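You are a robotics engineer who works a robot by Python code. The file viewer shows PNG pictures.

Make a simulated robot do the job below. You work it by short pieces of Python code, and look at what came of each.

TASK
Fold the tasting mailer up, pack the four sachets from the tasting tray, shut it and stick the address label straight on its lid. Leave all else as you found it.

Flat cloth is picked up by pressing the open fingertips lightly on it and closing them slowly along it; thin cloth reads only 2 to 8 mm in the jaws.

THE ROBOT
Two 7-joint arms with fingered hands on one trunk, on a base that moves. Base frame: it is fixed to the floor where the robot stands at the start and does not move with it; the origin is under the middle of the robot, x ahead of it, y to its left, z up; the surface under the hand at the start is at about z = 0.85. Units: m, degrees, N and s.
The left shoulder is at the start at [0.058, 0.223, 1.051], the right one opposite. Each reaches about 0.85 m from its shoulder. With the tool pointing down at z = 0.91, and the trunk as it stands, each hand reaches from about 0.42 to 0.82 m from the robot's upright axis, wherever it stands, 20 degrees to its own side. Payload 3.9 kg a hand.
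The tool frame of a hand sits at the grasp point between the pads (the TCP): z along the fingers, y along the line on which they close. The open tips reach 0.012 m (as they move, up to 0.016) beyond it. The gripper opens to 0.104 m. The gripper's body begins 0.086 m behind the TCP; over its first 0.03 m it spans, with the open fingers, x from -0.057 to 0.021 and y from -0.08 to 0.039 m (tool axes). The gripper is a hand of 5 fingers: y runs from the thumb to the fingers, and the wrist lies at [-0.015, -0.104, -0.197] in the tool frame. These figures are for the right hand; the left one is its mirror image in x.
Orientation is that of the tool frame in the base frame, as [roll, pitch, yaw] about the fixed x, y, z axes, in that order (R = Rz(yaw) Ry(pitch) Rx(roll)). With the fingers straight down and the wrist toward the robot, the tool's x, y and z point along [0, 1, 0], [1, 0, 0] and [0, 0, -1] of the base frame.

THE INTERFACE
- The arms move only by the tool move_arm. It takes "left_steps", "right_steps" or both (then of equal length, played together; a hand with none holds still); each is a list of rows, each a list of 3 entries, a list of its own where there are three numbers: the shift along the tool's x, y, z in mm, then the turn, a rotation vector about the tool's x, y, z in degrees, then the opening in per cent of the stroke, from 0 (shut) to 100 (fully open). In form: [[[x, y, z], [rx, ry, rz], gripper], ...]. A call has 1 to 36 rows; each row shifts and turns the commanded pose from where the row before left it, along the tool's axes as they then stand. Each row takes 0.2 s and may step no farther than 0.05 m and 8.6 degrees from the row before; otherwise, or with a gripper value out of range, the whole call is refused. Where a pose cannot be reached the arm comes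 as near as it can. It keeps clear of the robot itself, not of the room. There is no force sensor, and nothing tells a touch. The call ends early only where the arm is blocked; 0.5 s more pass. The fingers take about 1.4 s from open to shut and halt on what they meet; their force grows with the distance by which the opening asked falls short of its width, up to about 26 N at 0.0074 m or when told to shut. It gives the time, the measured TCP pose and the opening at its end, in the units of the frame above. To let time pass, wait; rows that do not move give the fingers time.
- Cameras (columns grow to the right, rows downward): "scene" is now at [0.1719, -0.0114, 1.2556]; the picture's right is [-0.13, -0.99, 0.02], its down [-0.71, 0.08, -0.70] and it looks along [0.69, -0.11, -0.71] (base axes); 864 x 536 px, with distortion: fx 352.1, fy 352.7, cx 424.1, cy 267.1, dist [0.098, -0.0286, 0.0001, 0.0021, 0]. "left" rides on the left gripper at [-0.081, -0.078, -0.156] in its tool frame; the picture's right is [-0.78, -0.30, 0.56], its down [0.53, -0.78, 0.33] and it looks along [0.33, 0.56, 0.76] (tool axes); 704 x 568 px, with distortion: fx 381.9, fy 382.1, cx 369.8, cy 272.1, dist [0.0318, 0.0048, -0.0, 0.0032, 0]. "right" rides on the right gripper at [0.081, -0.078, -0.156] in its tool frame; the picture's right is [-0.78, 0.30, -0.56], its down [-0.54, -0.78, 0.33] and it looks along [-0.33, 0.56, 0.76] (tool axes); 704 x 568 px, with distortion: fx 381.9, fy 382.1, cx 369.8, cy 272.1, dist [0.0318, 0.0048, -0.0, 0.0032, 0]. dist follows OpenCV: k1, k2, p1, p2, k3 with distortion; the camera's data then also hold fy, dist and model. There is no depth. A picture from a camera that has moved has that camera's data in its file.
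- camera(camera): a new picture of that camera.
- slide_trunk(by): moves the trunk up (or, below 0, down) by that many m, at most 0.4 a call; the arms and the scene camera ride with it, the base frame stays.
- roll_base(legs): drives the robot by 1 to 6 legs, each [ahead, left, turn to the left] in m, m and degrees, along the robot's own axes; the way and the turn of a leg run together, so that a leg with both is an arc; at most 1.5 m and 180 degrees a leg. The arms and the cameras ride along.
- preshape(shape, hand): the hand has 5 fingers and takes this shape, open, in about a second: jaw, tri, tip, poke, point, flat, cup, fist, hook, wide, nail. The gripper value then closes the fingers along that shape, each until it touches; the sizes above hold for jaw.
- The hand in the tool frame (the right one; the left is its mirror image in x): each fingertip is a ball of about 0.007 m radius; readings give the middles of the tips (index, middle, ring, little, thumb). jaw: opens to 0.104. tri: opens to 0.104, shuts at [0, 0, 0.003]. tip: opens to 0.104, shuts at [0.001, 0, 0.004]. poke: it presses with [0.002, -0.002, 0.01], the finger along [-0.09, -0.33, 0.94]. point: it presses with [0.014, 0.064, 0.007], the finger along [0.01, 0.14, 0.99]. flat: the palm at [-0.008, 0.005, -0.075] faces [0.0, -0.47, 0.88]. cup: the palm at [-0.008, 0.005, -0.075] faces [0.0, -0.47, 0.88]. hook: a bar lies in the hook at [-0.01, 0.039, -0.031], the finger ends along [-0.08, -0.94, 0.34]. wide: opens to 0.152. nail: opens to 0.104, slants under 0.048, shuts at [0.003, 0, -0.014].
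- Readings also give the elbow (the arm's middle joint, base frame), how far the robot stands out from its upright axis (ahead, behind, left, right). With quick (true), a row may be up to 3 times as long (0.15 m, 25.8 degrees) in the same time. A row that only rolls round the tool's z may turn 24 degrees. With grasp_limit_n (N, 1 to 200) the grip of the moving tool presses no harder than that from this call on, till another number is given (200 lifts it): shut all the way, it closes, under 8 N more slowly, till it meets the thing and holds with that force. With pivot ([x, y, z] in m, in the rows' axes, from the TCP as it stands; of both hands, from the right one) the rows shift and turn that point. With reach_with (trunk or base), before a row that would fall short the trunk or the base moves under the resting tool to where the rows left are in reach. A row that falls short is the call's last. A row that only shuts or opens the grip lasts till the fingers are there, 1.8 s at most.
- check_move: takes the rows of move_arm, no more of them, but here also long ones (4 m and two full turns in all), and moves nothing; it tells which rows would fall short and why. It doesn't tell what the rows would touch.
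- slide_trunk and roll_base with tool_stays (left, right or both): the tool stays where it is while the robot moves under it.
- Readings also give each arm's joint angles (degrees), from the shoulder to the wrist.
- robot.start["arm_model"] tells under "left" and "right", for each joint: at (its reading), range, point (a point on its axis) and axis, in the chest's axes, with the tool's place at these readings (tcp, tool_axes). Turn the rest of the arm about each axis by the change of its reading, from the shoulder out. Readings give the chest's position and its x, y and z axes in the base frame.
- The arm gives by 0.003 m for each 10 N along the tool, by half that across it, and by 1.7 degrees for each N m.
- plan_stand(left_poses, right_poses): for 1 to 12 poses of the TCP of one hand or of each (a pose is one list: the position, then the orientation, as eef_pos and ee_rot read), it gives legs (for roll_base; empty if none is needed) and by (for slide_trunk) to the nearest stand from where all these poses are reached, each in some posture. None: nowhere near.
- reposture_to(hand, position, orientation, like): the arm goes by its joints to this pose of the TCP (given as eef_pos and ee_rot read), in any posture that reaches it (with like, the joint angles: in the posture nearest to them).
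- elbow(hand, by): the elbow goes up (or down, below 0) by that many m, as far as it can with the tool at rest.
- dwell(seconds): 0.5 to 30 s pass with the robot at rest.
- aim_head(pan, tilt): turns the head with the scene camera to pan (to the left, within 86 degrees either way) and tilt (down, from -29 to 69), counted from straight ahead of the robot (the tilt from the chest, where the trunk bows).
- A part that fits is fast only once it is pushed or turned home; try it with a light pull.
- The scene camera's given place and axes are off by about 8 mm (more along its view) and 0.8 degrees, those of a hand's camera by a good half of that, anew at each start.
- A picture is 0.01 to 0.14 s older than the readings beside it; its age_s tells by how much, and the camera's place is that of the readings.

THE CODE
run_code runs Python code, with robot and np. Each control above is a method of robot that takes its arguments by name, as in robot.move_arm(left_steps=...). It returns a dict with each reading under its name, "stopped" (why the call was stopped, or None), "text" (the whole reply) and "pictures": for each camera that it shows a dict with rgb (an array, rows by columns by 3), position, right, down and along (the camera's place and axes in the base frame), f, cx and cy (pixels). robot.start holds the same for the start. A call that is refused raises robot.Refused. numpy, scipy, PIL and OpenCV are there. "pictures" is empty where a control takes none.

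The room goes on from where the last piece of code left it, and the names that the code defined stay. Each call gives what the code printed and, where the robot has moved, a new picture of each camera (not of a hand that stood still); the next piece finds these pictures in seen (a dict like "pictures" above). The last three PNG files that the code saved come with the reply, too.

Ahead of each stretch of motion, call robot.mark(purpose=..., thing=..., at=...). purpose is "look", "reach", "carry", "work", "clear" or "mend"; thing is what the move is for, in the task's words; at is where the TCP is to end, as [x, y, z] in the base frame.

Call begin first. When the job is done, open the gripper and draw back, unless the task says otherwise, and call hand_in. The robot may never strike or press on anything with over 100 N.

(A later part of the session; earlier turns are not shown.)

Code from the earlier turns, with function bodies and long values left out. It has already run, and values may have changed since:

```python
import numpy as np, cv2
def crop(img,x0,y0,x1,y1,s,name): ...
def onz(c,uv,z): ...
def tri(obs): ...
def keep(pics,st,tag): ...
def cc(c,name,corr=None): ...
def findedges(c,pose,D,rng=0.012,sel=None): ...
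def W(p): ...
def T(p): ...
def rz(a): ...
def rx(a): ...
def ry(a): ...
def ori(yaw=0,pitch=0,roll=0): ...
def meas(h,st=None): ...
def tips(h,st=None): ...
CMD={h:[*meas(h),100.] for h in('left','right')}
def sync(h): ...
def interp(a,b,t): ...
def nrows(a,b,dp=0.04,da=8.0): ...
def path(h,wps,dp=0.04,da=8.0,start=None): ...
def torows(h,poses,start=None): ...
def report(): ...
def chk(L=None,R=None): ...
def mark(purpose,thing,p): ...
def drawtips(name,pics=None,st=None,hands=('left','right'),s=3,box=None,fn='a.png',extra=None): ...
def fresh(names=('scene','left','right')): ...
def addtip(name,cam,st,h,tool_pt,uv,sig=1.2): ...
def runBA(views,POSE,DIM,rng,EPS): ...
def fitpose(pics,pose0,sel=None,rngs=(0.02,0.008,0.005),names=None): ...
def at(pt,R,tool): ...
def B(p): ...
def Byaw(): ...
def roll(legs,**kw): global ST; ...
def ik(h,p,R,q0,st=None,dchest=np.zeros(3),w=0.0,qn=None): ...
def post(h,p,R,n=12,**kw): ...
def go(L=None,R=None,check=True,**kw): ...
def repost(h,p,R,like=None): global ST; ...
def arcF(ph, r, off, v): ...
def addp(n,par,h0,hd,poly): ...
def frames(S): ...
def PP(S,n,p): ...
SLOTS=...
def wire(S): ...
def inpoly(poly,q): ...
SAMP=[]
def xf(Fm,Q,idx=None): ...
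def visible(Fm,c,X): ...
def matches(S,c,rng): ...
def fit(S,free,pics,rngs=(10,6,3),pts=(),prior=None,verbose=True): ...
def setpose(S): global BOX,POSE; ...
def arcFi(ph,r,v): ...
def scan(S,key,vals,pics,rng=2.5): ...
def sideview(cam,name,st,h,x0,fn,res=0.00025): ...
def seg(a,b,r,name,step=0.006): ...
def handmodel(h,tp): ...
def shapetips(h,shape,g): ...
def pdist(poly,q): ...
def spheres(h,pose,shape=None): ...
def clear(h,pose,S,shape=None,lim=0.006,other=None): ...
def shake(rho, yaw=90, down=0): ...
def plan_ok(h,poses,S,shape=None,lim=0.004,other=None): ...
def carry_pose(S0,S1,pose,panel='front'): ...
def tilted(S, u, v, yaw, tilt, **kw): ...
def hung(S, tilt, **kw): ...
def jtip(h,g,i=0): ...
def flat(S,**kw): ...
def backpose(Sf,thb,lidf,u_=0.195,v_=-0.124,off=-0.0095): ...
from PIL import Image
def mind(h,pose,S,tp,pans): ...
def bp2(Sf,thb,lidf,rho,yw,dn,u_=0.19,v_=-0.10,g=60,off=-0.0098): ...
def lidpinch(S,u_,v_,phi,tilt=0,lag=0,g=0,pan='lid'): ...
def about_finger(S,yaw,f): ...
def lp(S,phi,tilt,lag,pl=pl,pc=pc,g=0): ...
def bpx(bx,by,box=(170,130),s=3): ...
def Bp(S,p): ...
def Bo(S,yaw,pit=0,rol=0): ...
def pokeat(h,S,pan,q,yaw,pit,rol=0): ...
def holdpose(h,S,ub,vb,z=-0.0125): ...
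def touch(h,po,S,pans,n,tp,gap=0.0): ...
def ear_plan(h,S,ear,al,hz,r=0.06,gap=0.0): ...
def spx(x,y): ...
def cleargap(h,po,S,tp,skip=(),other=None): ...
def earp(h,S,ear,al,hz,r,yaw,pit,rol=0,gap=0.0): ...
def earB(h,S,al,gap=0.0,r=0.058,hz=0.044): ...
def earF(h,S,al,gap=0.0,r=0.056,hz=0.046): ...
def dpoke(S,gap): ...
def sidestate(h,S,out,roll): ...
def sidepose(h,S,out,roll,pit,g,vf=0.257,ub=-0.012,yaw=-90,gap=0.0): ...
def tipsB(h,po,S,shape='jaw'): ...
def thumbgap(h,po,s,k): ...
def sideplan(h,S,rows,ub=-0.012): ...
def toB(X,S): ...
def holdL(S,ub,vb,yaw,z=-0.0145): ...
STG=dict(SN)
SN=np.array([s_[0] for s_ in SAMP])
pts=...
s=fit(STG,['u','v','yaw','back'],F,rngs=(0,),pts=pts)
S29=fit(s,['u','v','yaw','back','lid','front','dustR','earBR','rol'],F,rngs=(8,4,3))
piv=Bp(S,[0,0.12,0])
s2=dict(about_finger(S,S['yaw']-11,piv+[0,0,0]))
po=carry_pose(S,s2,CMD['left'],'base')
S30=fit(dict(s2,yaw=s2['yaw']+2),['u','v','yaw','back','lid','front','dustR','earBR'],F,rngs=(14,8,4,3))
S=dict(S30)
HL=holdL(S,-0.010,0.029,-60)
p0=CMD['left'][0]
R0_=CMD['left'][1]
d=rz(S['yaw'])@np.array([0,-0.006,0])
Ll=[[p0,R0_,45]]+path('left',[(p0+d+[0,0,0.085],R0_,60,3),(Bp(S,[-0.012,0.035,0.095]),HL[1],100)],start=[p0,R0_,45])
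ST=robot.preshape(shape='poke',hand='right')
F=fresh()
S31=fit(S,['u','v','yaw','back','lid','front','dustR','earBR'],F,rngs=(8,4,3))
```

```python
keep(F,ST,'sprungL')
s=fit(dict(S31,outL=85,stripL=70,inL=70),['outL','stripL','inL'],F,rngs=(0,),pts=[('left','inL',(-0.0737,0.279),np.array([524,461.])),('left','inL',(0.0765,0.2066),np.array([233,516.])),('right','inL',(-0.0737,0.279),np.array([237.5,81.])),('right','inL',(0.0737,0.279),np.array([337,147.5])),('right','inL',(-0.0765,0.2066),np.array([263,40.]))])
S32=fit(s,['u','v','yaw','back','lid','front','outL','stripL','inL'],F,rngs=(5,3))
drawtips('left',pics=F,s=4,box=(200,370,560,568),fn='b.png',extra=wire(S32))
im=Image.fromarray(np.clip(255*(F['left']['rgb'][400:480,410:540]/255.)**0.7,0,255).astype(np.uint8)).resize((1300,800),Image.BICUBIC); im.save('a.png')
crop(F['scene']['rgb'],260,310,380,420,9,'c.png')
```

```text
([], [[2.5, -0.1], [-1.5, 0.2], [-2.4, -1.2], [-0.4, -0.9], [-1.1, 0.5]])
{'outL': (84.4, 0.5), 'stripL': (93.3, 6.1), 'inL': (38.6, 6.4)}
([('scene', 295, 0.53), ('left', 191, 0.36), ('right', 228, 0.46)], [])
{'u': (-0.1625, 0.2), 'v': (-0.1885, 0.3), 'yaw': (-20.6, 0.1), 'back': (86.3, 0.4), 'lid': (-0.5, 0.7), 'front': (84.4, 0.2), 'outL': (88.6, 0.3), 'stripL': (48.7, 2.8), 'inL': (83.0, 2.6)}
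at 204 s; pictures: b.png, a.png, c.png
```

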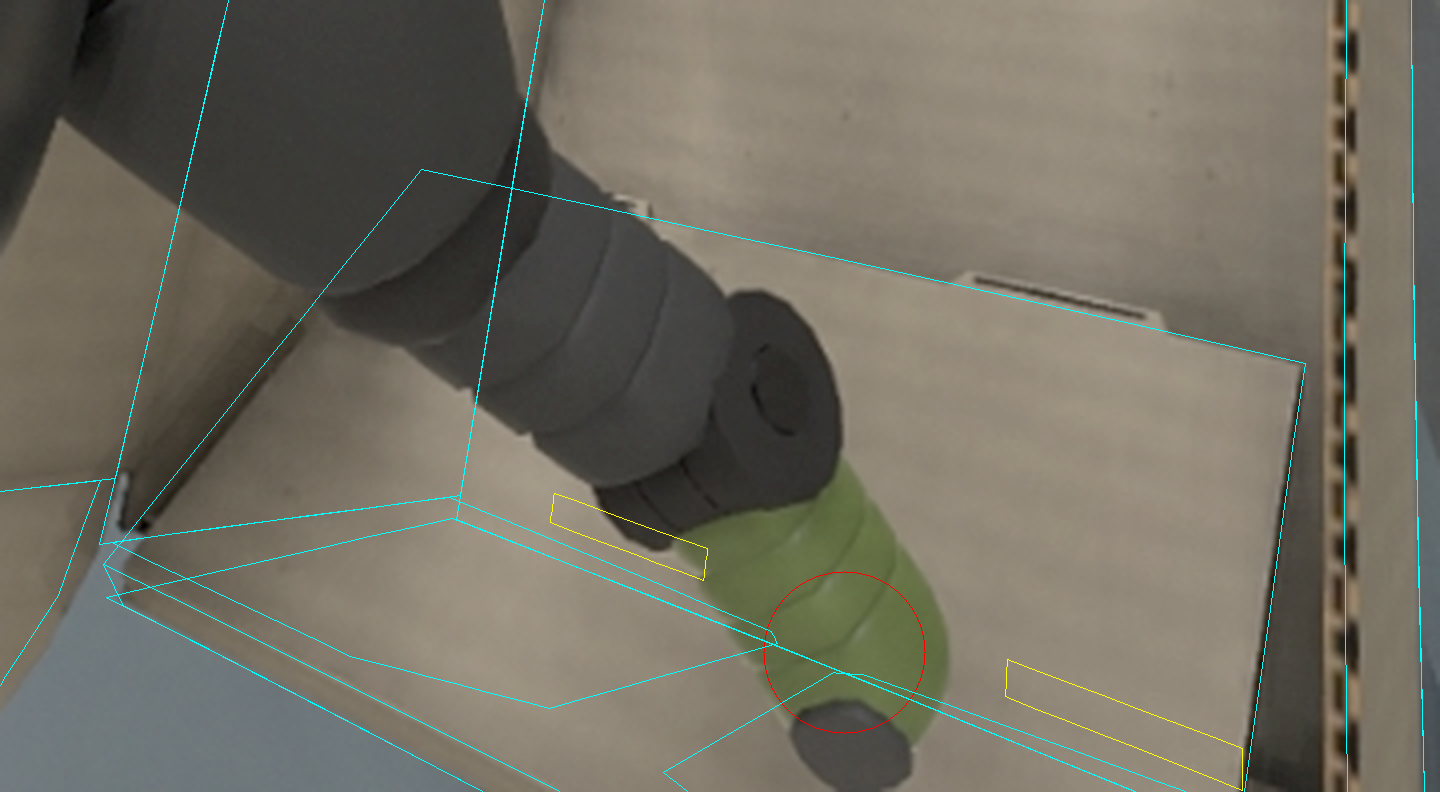

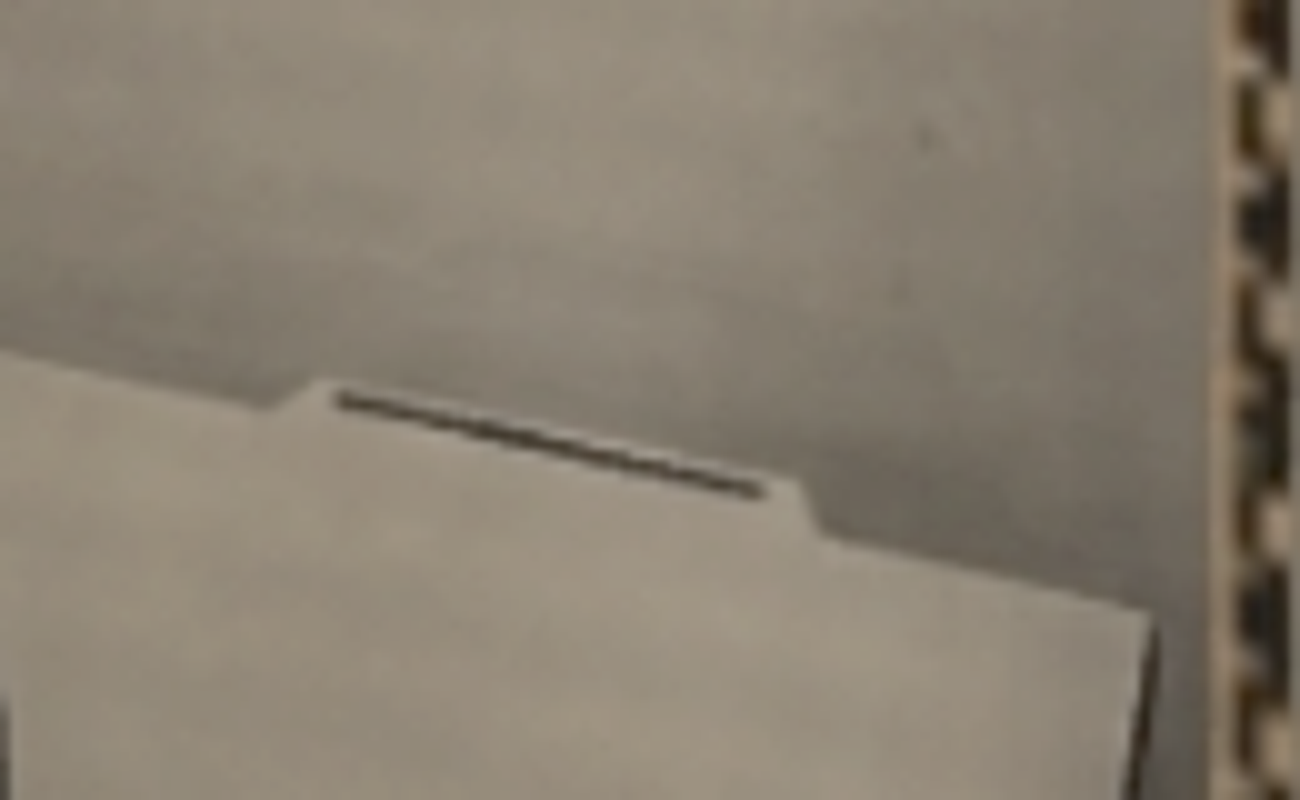

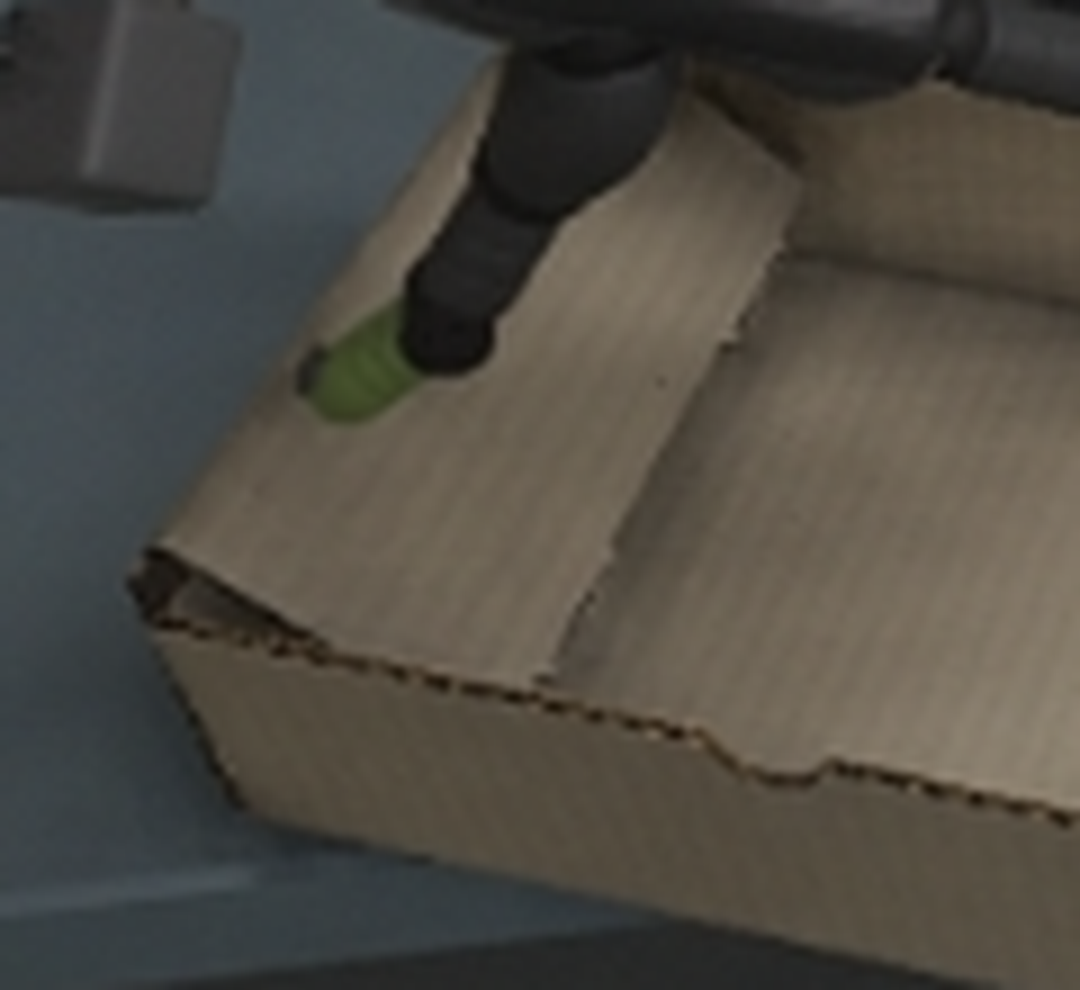

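```python
S=dict(S32,outL=87,stripL=66,inL=66)
PKR=np.array(ST['right_fingertips'])
ROWS3=[(88,128,12,None,0.252,-88),(89,148,9,None,0.256,-88),(90,165,6,None,0.262,-88),(90,175,4,None,0.268,-88)]
P3=sideplan('left',S,ROWS3,ub=0.002)
q=np.array(ST['left_joint angles'])
for po,s in P3:
    q,e,el,wr,m=ik('left',po[0],po[1],q); print(po[2],np.round(q),round(m),tipsB('left',po,S)[[1,3,4]].tolist(),clear('left',po,s,'jaw',0.006))
pv=[Bp(S,[-0.01,0.0,0.055]),Bo(S,105,12,0),0]
print(clear('right',pv,S,PKR,0.02,spheres('left',P3[0][0],'jaw')))
q,e,el,wr,m=ik('right',pv[0],pv[1],np.array(ST['right_joint angles'])); print(np.round(q),e,m)
print('cam in box frame',(pv[0]+pv[1]@np.array([0.081,-0.078,-0.156])-[S['u'],S['v'],0])@rz(S['yaw']))
```

```text
44 [ 79.   8. -77.   7. -57.  97.  69.] 5 [[13.0, 77.0, 62.0], [44.0, 82.0, 81.0], [-0.0, 137.0, 51.0]] {'thumb3|outL': 0, 'middle3|inL': 0, 'thumb2|outL': 1, 'index3|inL': 1, 'thumb2|stripL': 3, 'ring3|inL': 3, 'thumb3|stripL': 5}
37 [ 78.   8. -77.   7. -59.  95.  68.] 5 [[13.0, 83.0, 43.0], [44.0, 86.0, 62.0], [0.0, 136.0, 36.0]] {'thumb3|outL': 0, 'middle3|inL': 0, 'thumb2|outL': 1, 'index3|inL': 1, 'ring3|inL': 2, 'thumb2|stripL': 4, 'thumb3|earBL': 6}
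27 [ 77.   7. -78.   7. -62.  93.  68.] 5 [[13.0, 93.0, 27.0], [44.0, 94.0, 45.0], [1.0, 135.0, 24.0]] {'thumb3|outL': 0, 'middle3|inL': 0, 'thumb1|outL': 1, 'ring3|inL': 1, 'index3|inL': 1, 'thumb2|outL': 2, 'thumb1|stripL': 2}
18 [ 77.   7. -78.   7. -63.  92.  67.] 5 [[13.0, 101.0, 17.0], [44.0, 101.0, 35.0], [1.0, 135.0, 16.0]] {'thumb3|outL': 0, 'middle3|inL': 0, 'thumb1|outL': 1, 'thumb2|outL': 1, 'ring3|inL': 1, 'index3|inL': 1, 'little3|inL': 1}
{'wrist|dustR': -4, 'wrist|lid': 0, 'wrist|tuck': 2}
[ 57.  14. -54.  70.  84. -64. -48.] 0.0029202763996893652 36.50774840114737
cam in box frame [-0.06009867 -0.1259892   0.19137391]
at 204 s; pictures: none, as the robot has not moved
```

```python
ROWS3=[(88,128,12,None,0.252,-84),(89,148,9,None,0.256,-85),(90,165,6,None,0.262,-86),(90,175,4,None,0.268,-87)]
P3=sideplan('left',S,ROWS3,ub=-0.008)
mark('mend','left side wall',P3[-1][0][0])
ST=robot.preshape(shape='jaw',hand='left'); CMD['left'][2]=100
p0_=P3[0][0]
La=path('left',[(p0_[0]+[0,0,0.045],p0_[1],62),(p0_[0]+[0,0,0.006],p0_[1],58,2)])
plan_ok('left',La,S,'jaw',0.003)
last=P3[-1][0]
Lb=path('left',[(po[0],po[1],po[2],2) for po,s in P3[1:]],start=La[-1])+[[last[0]+rz(S['yaw'])@np.array([0,0.002,0]),last[1],0]]*10
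pv=[Bp(S,[-0.018,-0.01,0.06]),Bo(S,92,12,0),0]
Rr=path('right',[(Bp(S,[-0.01,-0.22,0.11]),Bo(S,90,18,0),0),(Bp(S,[-0.018,-0.10,0.09]),pv[1],0),(pv[0],pv[1],0)])
plan_ok('right',Rr,S,PKR,0.008)
Rr=[list(CMD['right'][:2])+[0]]*3+Rr
print(len(La),len(Lb),len(Rr))
go(L=La+Lb,R=Rr)
F=fresh(); keep(F,ST,'pinchL2')
S33=fit(dict(S,outL=90,stripL=90,inL=88),['u','v','yaw','back','lid','front','outL'],F,rngs=(10,5,3))
print(np.round((tips('left')-[S33['u'],S33['v'],0])@rz(S33['yaw'])*1000))
drawtips('right',pics=F,s=2,fn='b.png',extra=wire(S33))
```

```text
6 16 15
t 209.8
left jaw p [-0.1303 -0.0732  0.0222] err mm [-1.5  0.4  2.1] rot [-0.  -0.1 -0. ] w 0.0144 elbow [-0.38  0.08  0.26] q [71.2, 18.1, -65.8, 31.9, -74.2, 89.0, 80.5]
   tips tool [[-5.4, 15.5, 3.7], [10.7, 15.5, 1.8], [27.4, 15.3, -1.1], [41.9, 15.9, -13.0], [-0.7, -3.1, -0.2]]
   tips bench [[-140.2, -86.6, 19.6], [-124.8, -91.3, 21.5], [-108.8, -96.0, 24.3], [-94.9, -100.2, 36.2], [-130.0, -70.1, 22.2]]
right poke p [-0.1835 -0.1909  0.0608] err mm [-0.6  0.6  0.8] rot [ 0.  -0.1  0.4] w 0.0 elbow [-0.44 -0.51  0.13] q [44.6, 11.6, -39.1, 85.0, 60.4, -69.2, -30.2]
   tips tool [[2.8, -0.1, 2.7], [-9.3, -3.3, -46.3], [-25.2, -6.8, -55.2], [-36.2, -8.9, -61.6], [7.2, -4.2, -40.8]]
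   tips bench [[-186.0, -189.5, 58.1], [-178.9, -206.1, 105.4], [-165.6, -216.2, 113.4], [-156.3, -223.0, 119.2], [-194.4, -200.4, 99.8]]
([('scene', 223, 0.49), ('left', 77, 0.54), ('right', 72, 0.3)], [])
{'u': (-0.1533, 0.2), 'v': (-0.1984, 0.3), 'yaw': (-16.2, 0.1), 'back': (87.0, 0.7), 'lid': (-2.2, 1.1), 'front': (86.1, 0.3), 'outL': (89.0, 0.4)}
[[-19. 111.  20.]
 [ -3. 111.  21.]
 [ 14. 111.  24.]
 [ 29. 111.  36.]
 [-13. 130.  22.]]
at 210 s; pictures: scene, right, left, b.png
```

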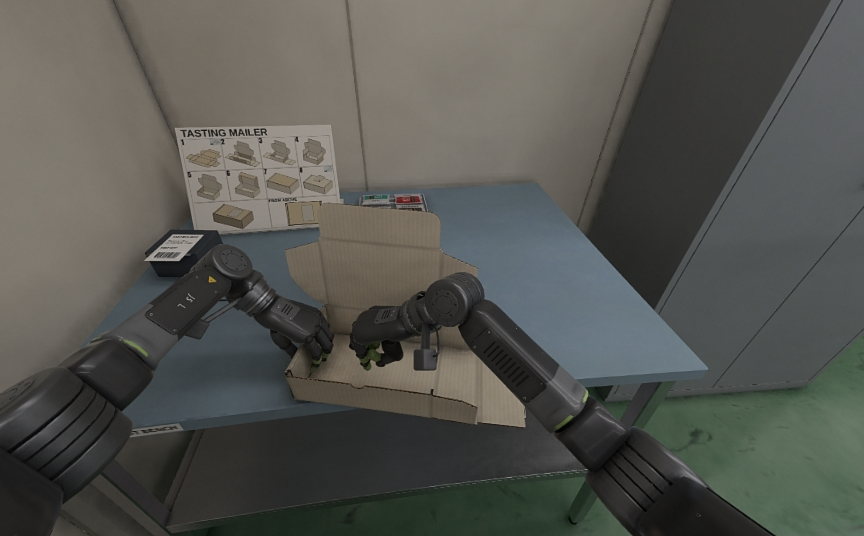

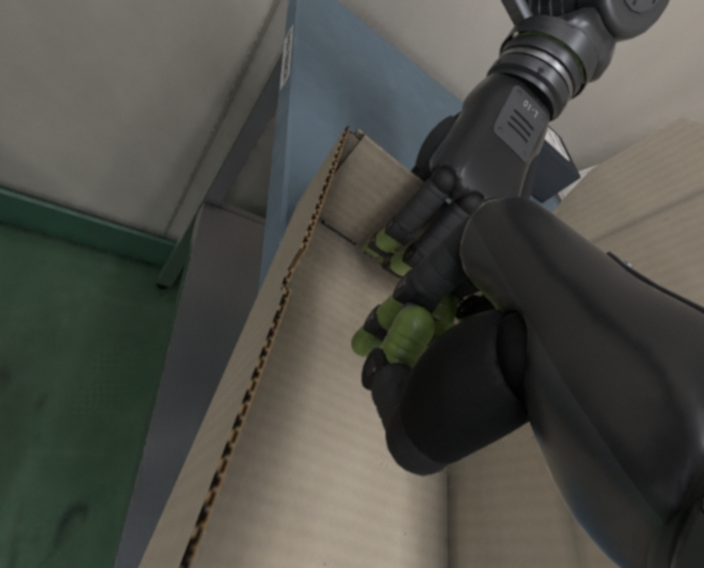

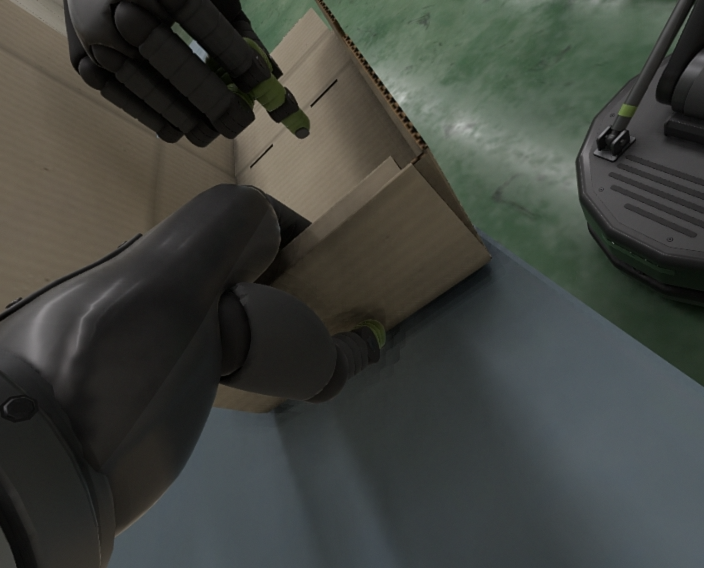

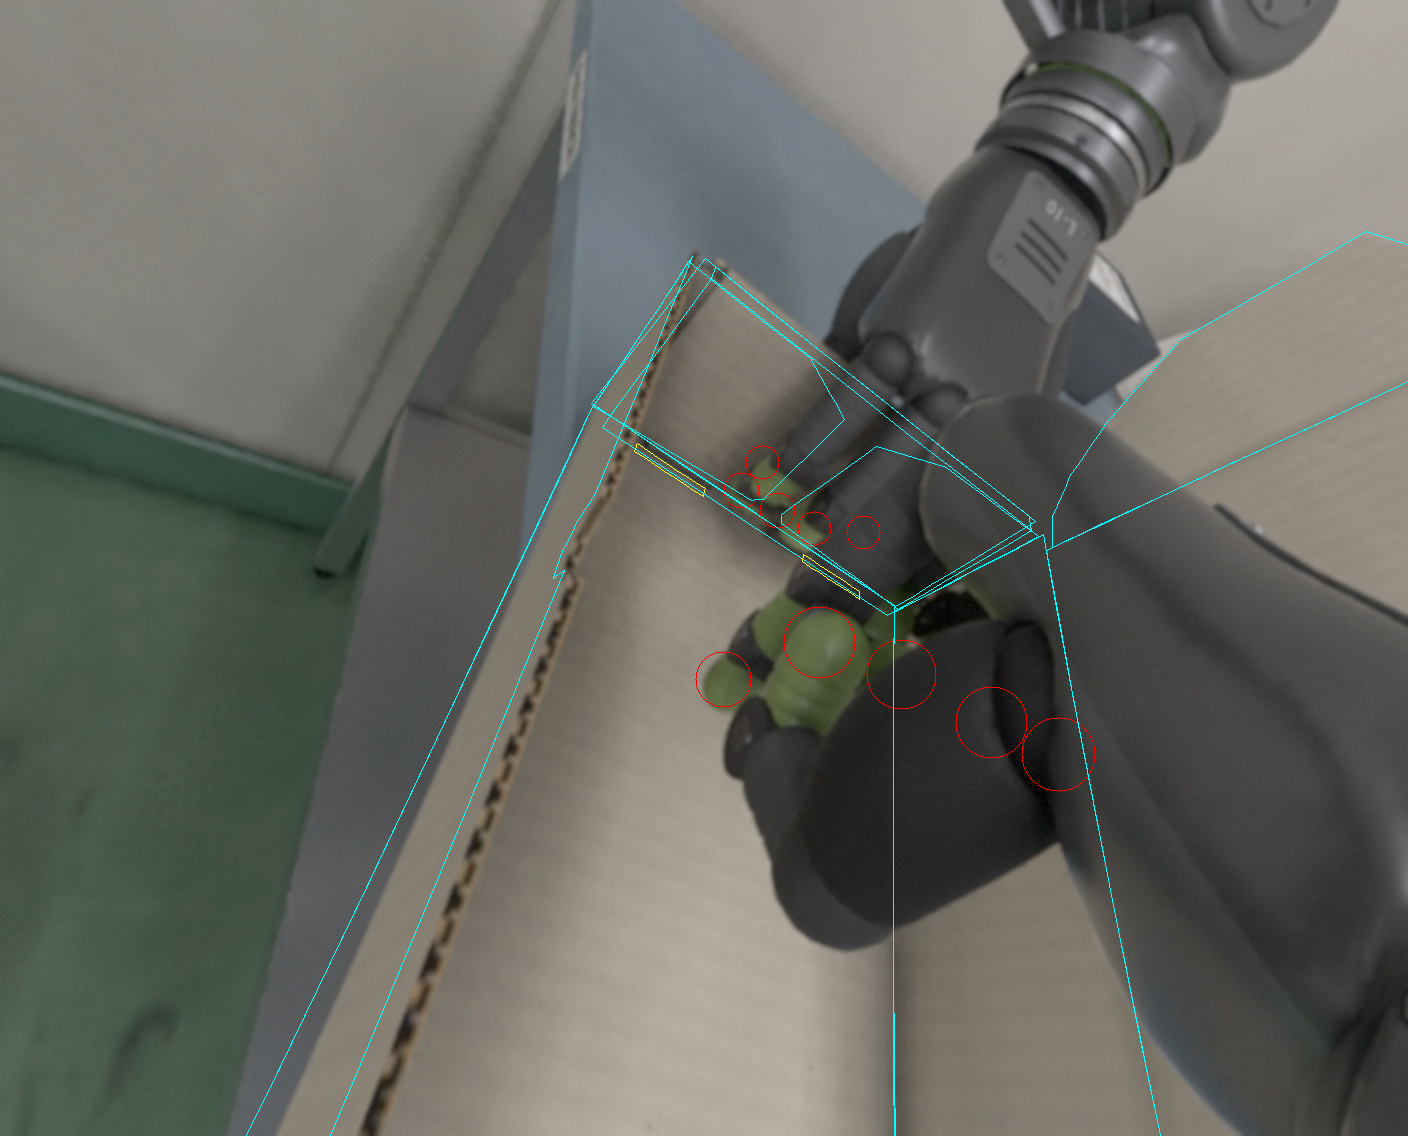

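```python
def zoom(name,box,s,fn,g=0.75,pics=None,avg=4):
    ims=[robot.camera(camera=name)['pictures'][name]['rgb'].astype(float) for _ in range(avg)] if pics is None else [pics[name]['rgb'].astype(float)]
    im=np.mean(ims,0)[box[1]:box[3],box[0]:box[2]]
    lo,hi=np.percentile(im,0.3),np.percentile(im,99.7); im=np.clip((im-lo)/(hi-lo),0,1)**g*255
    Image.fromarray(im.astype(np.uint8)).resize(((box[2]-box[0])*s,(box[3]-box[1])*s),Image.LANCZOS).save(fn)
zoom('right',(300,195,400,275),13,'a.png')
zoom('left',(330,120,480,250),8,'b.png')
zoom('right',(320,110,420,190),12,'c.png')
```

```text
at 210 s; pictures: a.png, b.png, c.png
```

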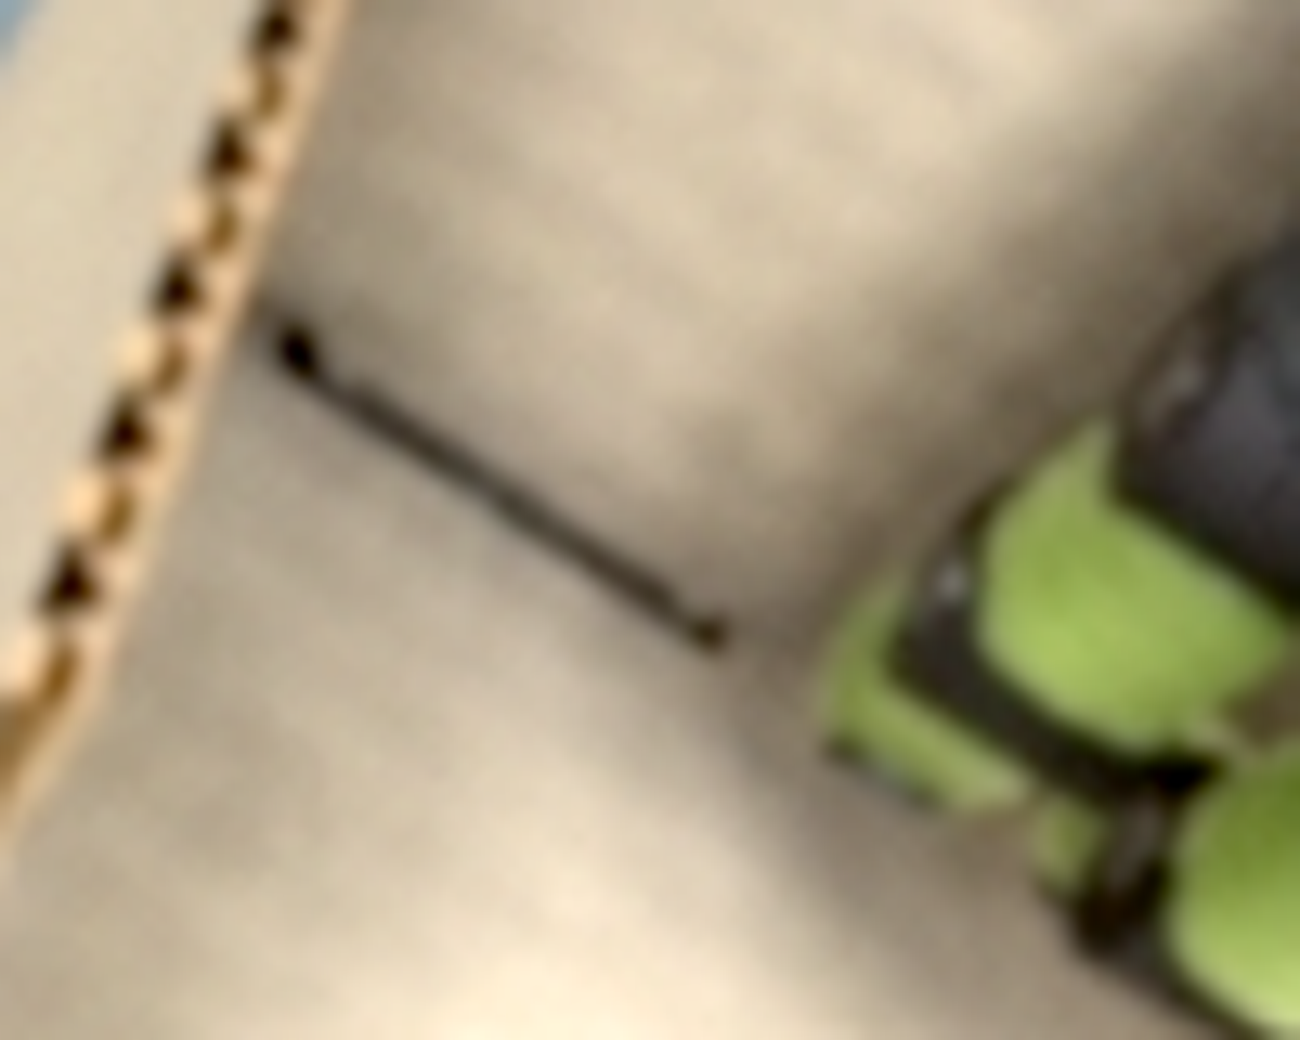

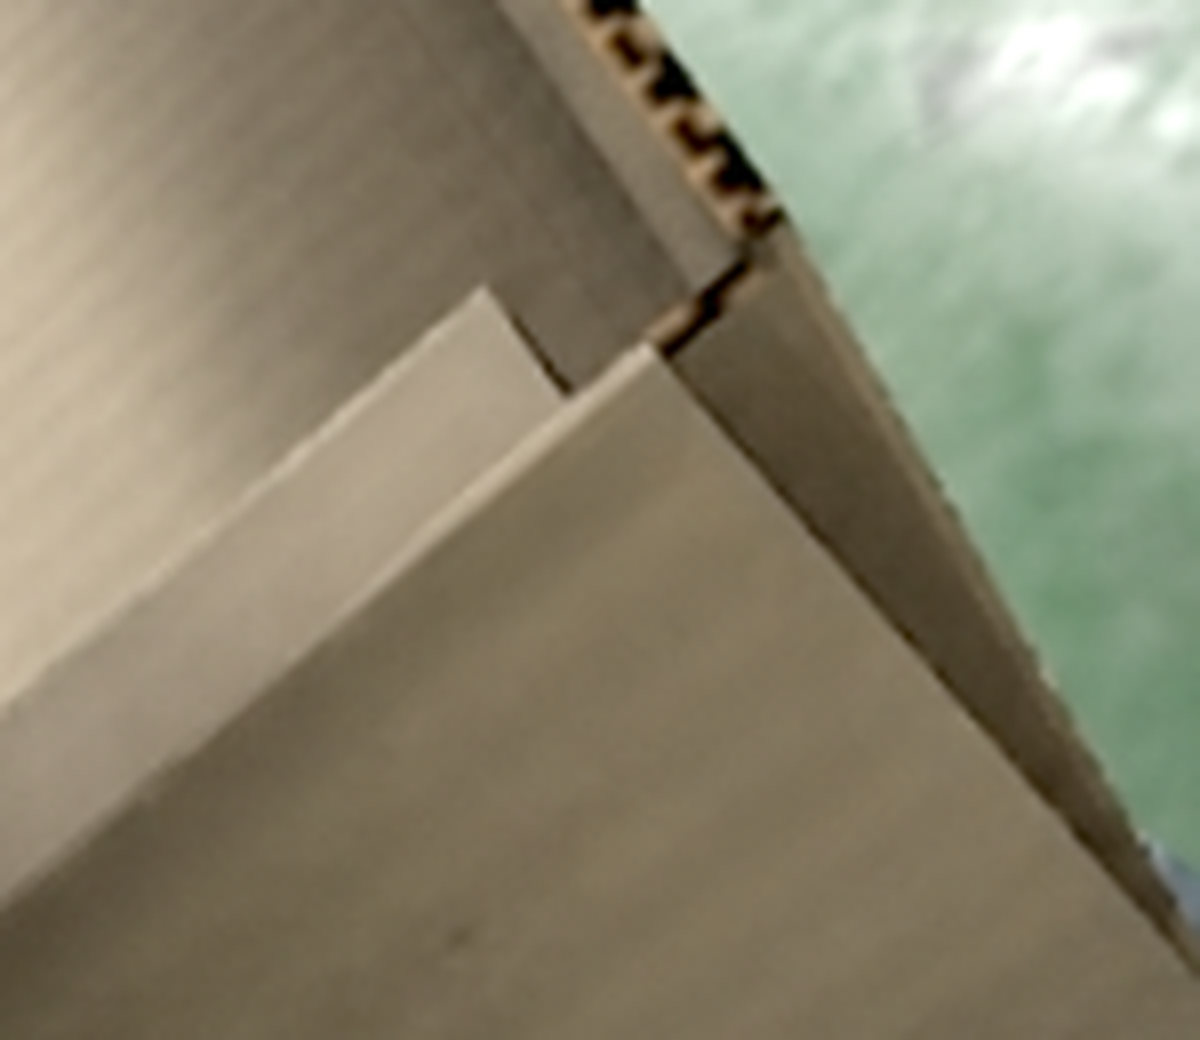

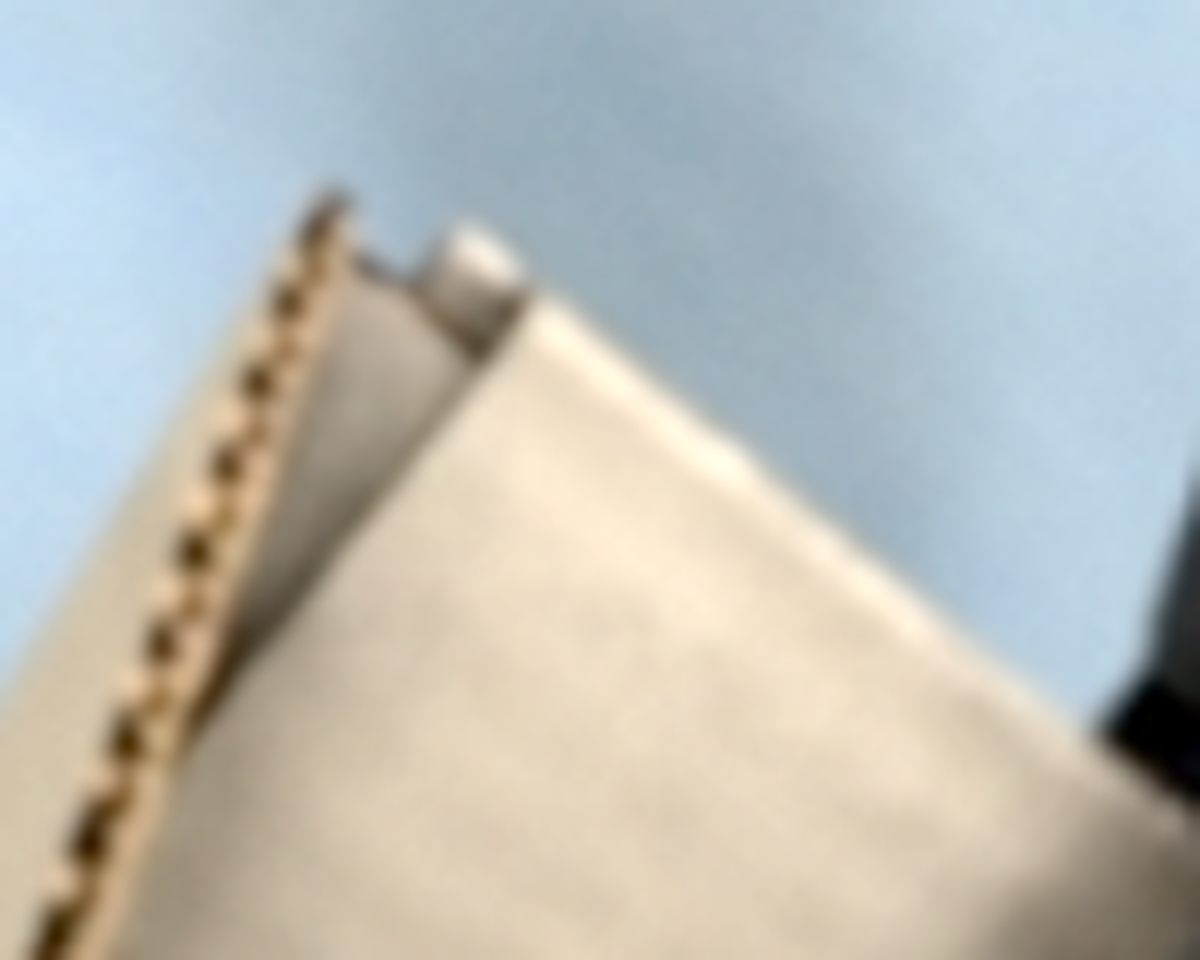

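```python
print([np.round(np.array(s_),4).tolist() for s_ in SLOTS][:4])
cl=cc(F['left'],'left'); cr=cc(F['right'],'right')
def px(b,box,s): return np.array([box[0]+b[0]/s-0.5,box[1]+b[1]/s-0.5])
for nm,a,b in [('inner top corner',(485,287),(540,292)),('outer top corner',(648,342),(470,222)),('front wall corner',(770,225),(335,190))]:
    X=tri([(cl,px(a,(330,120),8)),(cr,px(b,(320,110),12))]); X=X[0] if isinstance(X,tuple) else X
    print(nm,np.round(toB(np.array(X),S33)*1000,1))
for nm,b in [('dot1 near',(308,378)),('dot1 far',(283,325)),('dot2 near',(712,650)),('dot2 far',(715,615))]:
    print(nm,np.round(toB(np.array(onz(cr,px(b,(300,195),13),0.8528)).reshape(3),S33)*1000,1))
```

```text
[[[0.026, 0.115], [0.0585, 0.115], [0.0585, 0.1195], [0.026, 0.1195], [0.026, 0.115]], [[0.026, -0.115], [0.0585, -0.115], [0.0585, -0.1195], [0.026, -0.1195], [0.026, -0.115]], [[-0.026, 0.115], [-0.0585, 0.115], [-0.0585, 0.1195], [-0.026, 0.1195], [-0.026, 0.115]], [[-0.026, -0.115], [-0.0585, -0.115], [-0.0585, -0.1195], [-0.026, -0.1195], [-0.026, -0.115]]]
inner top corner [-75.  115.4  84.7]
outer top corner [-79.  121.6  82.2]
front wall corner [-85.6 118.7  80.4]
dot1 near [-54.1 120.7   2.8]
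dot1 far [-56.7 123.5   2.8]
dot2 near [-24.  120.5   2.8]
dot2 far [-24.4 123.4   2.8]
at 210 s; pictures: none, as the robot has not moved
```

```python
PKR=np.array(ST['right_fingertips']); S=dict(S33)
S['u'],S['v']=S33['u'],S33['v']
oL=spheres('left',[meas('left')[0],meas('left')[1],0],None)
for ub,yw,pit in ((-0.055,50,20),(-0.06,35,20),(-0.06,65,22),(-0.064,45,24)):
    R_=Bo(S,yw,pit); po=[at(Bp(S,[ub,0.118,0.087]),R_,PKR[0]),R_,0]
    q,e,el,wr,m=ik('right',po[0],po[1],np.array(ST['right_joint angles']))
    print(ub,yw,pit,np.round(q),round(m),cleargap('right',po,S,PKR,[('index3','stripL'),('index3','inL'),('index3','outL'),('index3','earFL')],oL),np.round(po[0],3))
```

```text
-0.055 50 20 [ 50.  -0. -60.  87.  12. -62.  36.] 23 (0, 'middle1|other palm') [-0.172 -0.073  0.09 ]
-0.06 35 20 [ 40. -11. -52.  87. -10. -73.  40.] 12 (5, 'middle1|other palm') [-0.178 -0.071  0.09 ]
-0.06 65 22 [ 54.   6. -64.  86.  30. -49.  23.] 29 (0, 'ring1|other palm') [-0.177 -0.071  0.09 ]
-0.064 45 24 [ 43.  -3. -57.  91.  -0. -64.  39.] 20 (9, 'ring1|other palm') [-0.181 -0.07   0.09 ]
at 210 s; pictures: none, as the robot has not moved
```

```python
R_=Bo(S,45,23)
def topress(z): return [at(Bp(S,[-0.063,0.1175,z]),R_,PKR[0]),R_,0]
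Rr=path('right',[(Bp(S,[-0.05,0.06,0.102]),interp(CMD['right'],topress(0.1),0.8)[1],0),(topress(0.099)[0],R_,0,2)])
plan_ok('right',Rr,S,PKR,0.005,lambda i:oL)
Ll=path('left',[(CMD['left'][0]+[0,0,-0.004],None,0,3)])
mark('work','left side wall (press home)',topress(0.08)[0])
go(L=Ll,R=Rr,quiet=True)
print(np.round((tips('right')[0]-[S['u'],S['v'],0])@rz(S['yaw'])*1000,1))
F=fresh(); S34=fit(S,['u','v','yaw'],F,rngs=(5,3))
print(np.round((tips('right')[0]-[S34['u'],S34['v'],0])@rz(S34['yaw'])*1000,1),np.round((tips('left')-[S34['u'],S34['v'],0])@rz(S34['yaw'])*1000,1))
drawtips('left',pics=F,s=4,box=(250,50,550,300),fn='b.png',extra=wire(S34))
```

```text
[-63.2 119.2  99. ]
([('scene', 210, 0.73), ('left', 52, 0.5), ('right', 49, 0.88)], [])
{'u': (-0.1524, 0.2), 'v': (-0.1989, 0.3), 'yaw': (-15.1, 0.1)}
[-61.9 120.6  99. ] [[-17.  112.   14.9]
 [ -0.2 110.8  16.2]
 [ 15.  109.   19.2]
 [ 31.9 109.3  31.6]
 [-11.3 129.3  17.2]]
at 212 s; pictures: scene, right, left, b.png
```

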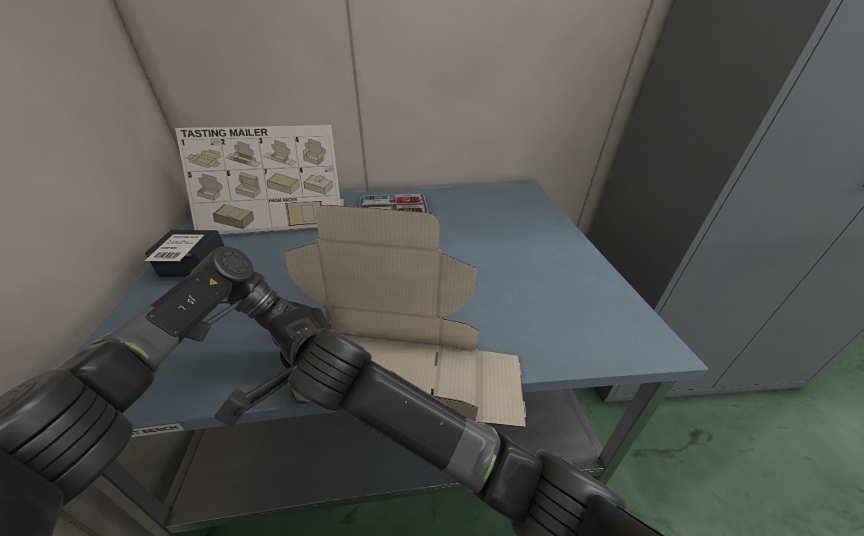

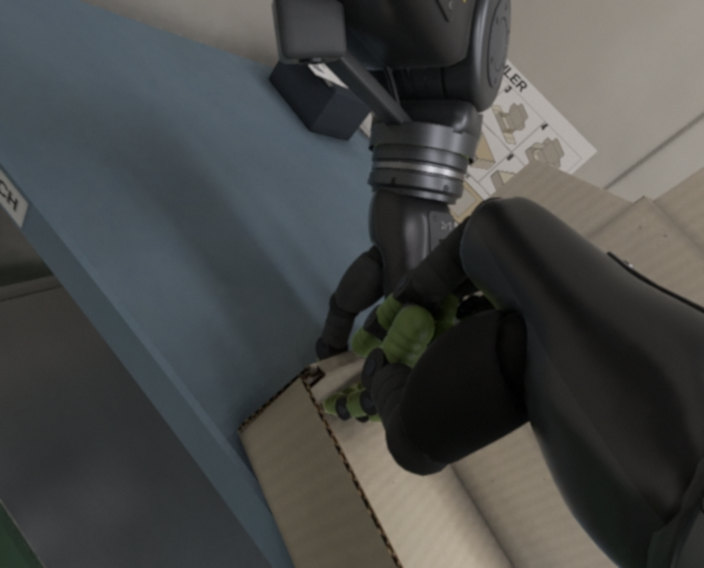

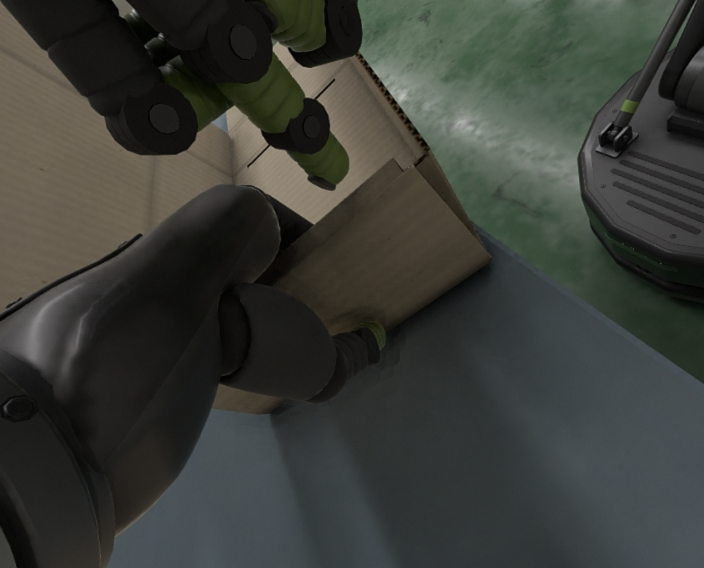

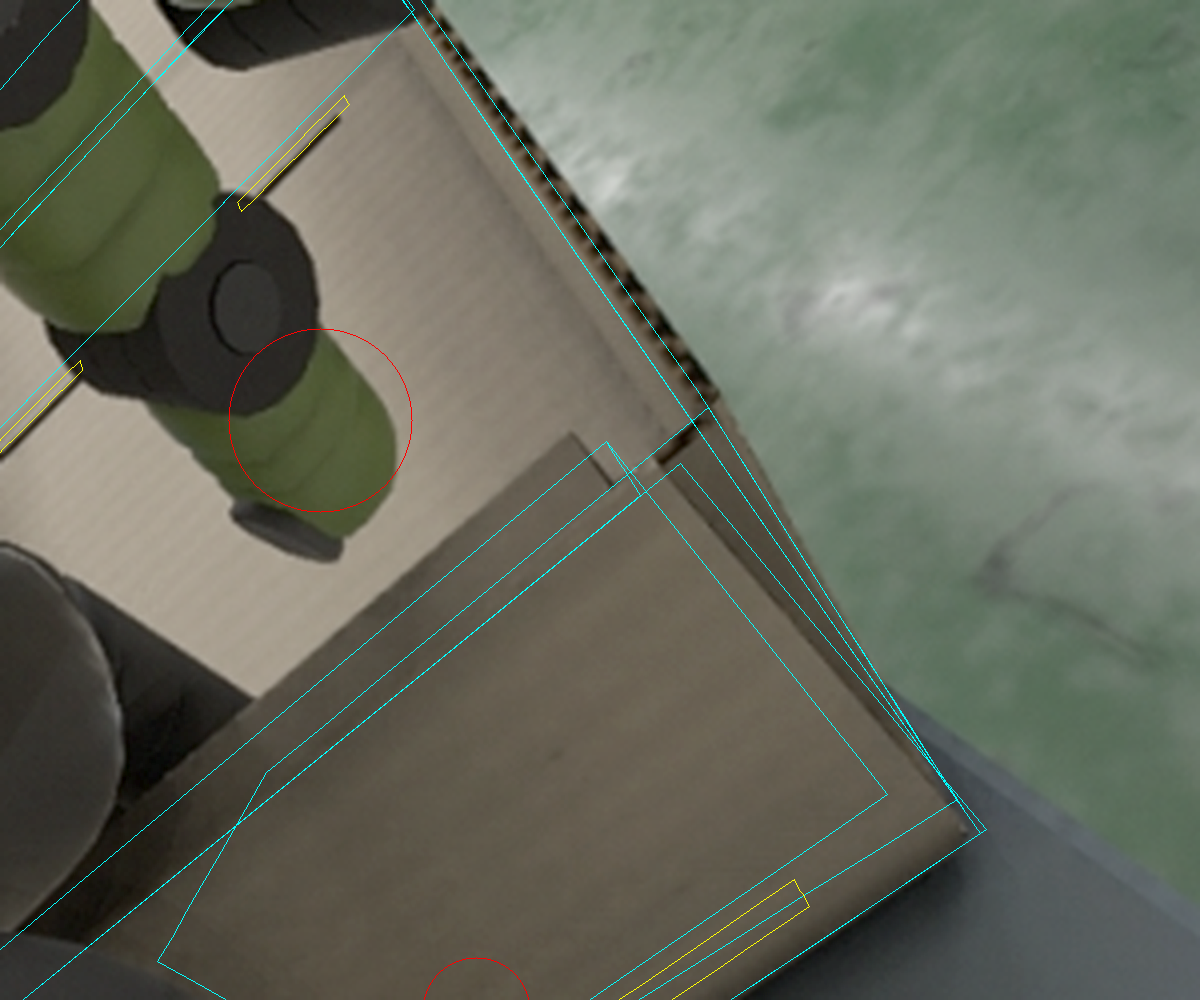

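```python
d=rz(S['yaw'])@np.array([0,-0.003,0])
pp=topress(0.078)[0]+d
go(R=path('right',[(topress(0.09)[0]+d,None,0,1),(pp,None,0,3)])+[[pp,R_,0]]*3)
F=fresh()
print(np.round((tips('right')[0]-[S34['u'],S34['v'],0])@rz(S34['yaw'])*1000,1),np.round((tips('left')-[S34['u'],S34['v'],0])@rz(S34['yaw'])*1000,1))
zoom('left',(280,100,480,280),6,'b.png')
zoom('right',(280,320,400,440),9,'a.png')
```

```text
t 213.3
left jaw p [-0.1304 -0.0729  0.0155] err mm [-1.6  0.8 -0.6] rot [ 0.1  0.2 -0. ] w 0.0143 elbow [-0.38  0.07  0.26] q [70.8, 17.7, -65.8, 31.2, -74.3, 88.4, 79.7]
   tips tool [[-4.0, 14.6, 2.9], [11.2, 14.8, 2.1], [28.7, 15.3, -2.0], [43.4, 15.9, -13.2], [0.5, -4.7, 1.5]]
   tips bench [[-138.7, -85.7, 13.6], [-124.3, -90.5, 14.5], [-107.7, -95.9, 18.6], [-93.6, -100.2, 29.9], [-128.6, -68.6, 13.7]]
right poke p [-0.1816 -0.0733  0.088 ] err mm [-0.2  0.5  7.5] rot [-0.6  0.2  0.2] w 0.0 elbow [-0.45 -0.43  0.13] q [44.0, -1.6, -58.6, 91.0, 0.5, -64.1, 40.4]
   tips tool [[2.6, 1.3, 2.8], [-9.3, -3.3, -46.3], [-25.2, -6.8, -55.2], [-36.2, -8.9, -61.6], [7.2, -4.2, -40.8]]
   tips bench [[-180.8, -69.9, 86.0], [-196.0, -91.9, 129.1], [-194.3, -109.2, 135.8], [-192.9, -121.0, 140.8], [-202.7, -76.8, 123.7]]
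[-61.1 117.1  86. ] [[-16.3 112.9  13.6]
 [ -1.1 112.1  14.5]
 [ 16.3 111.1  18.6]
 [ 31.  110.6  29.9]
 [-11.  132.   13.7]]
at 213 s; pictures: scene, right, b.png, a.png
```

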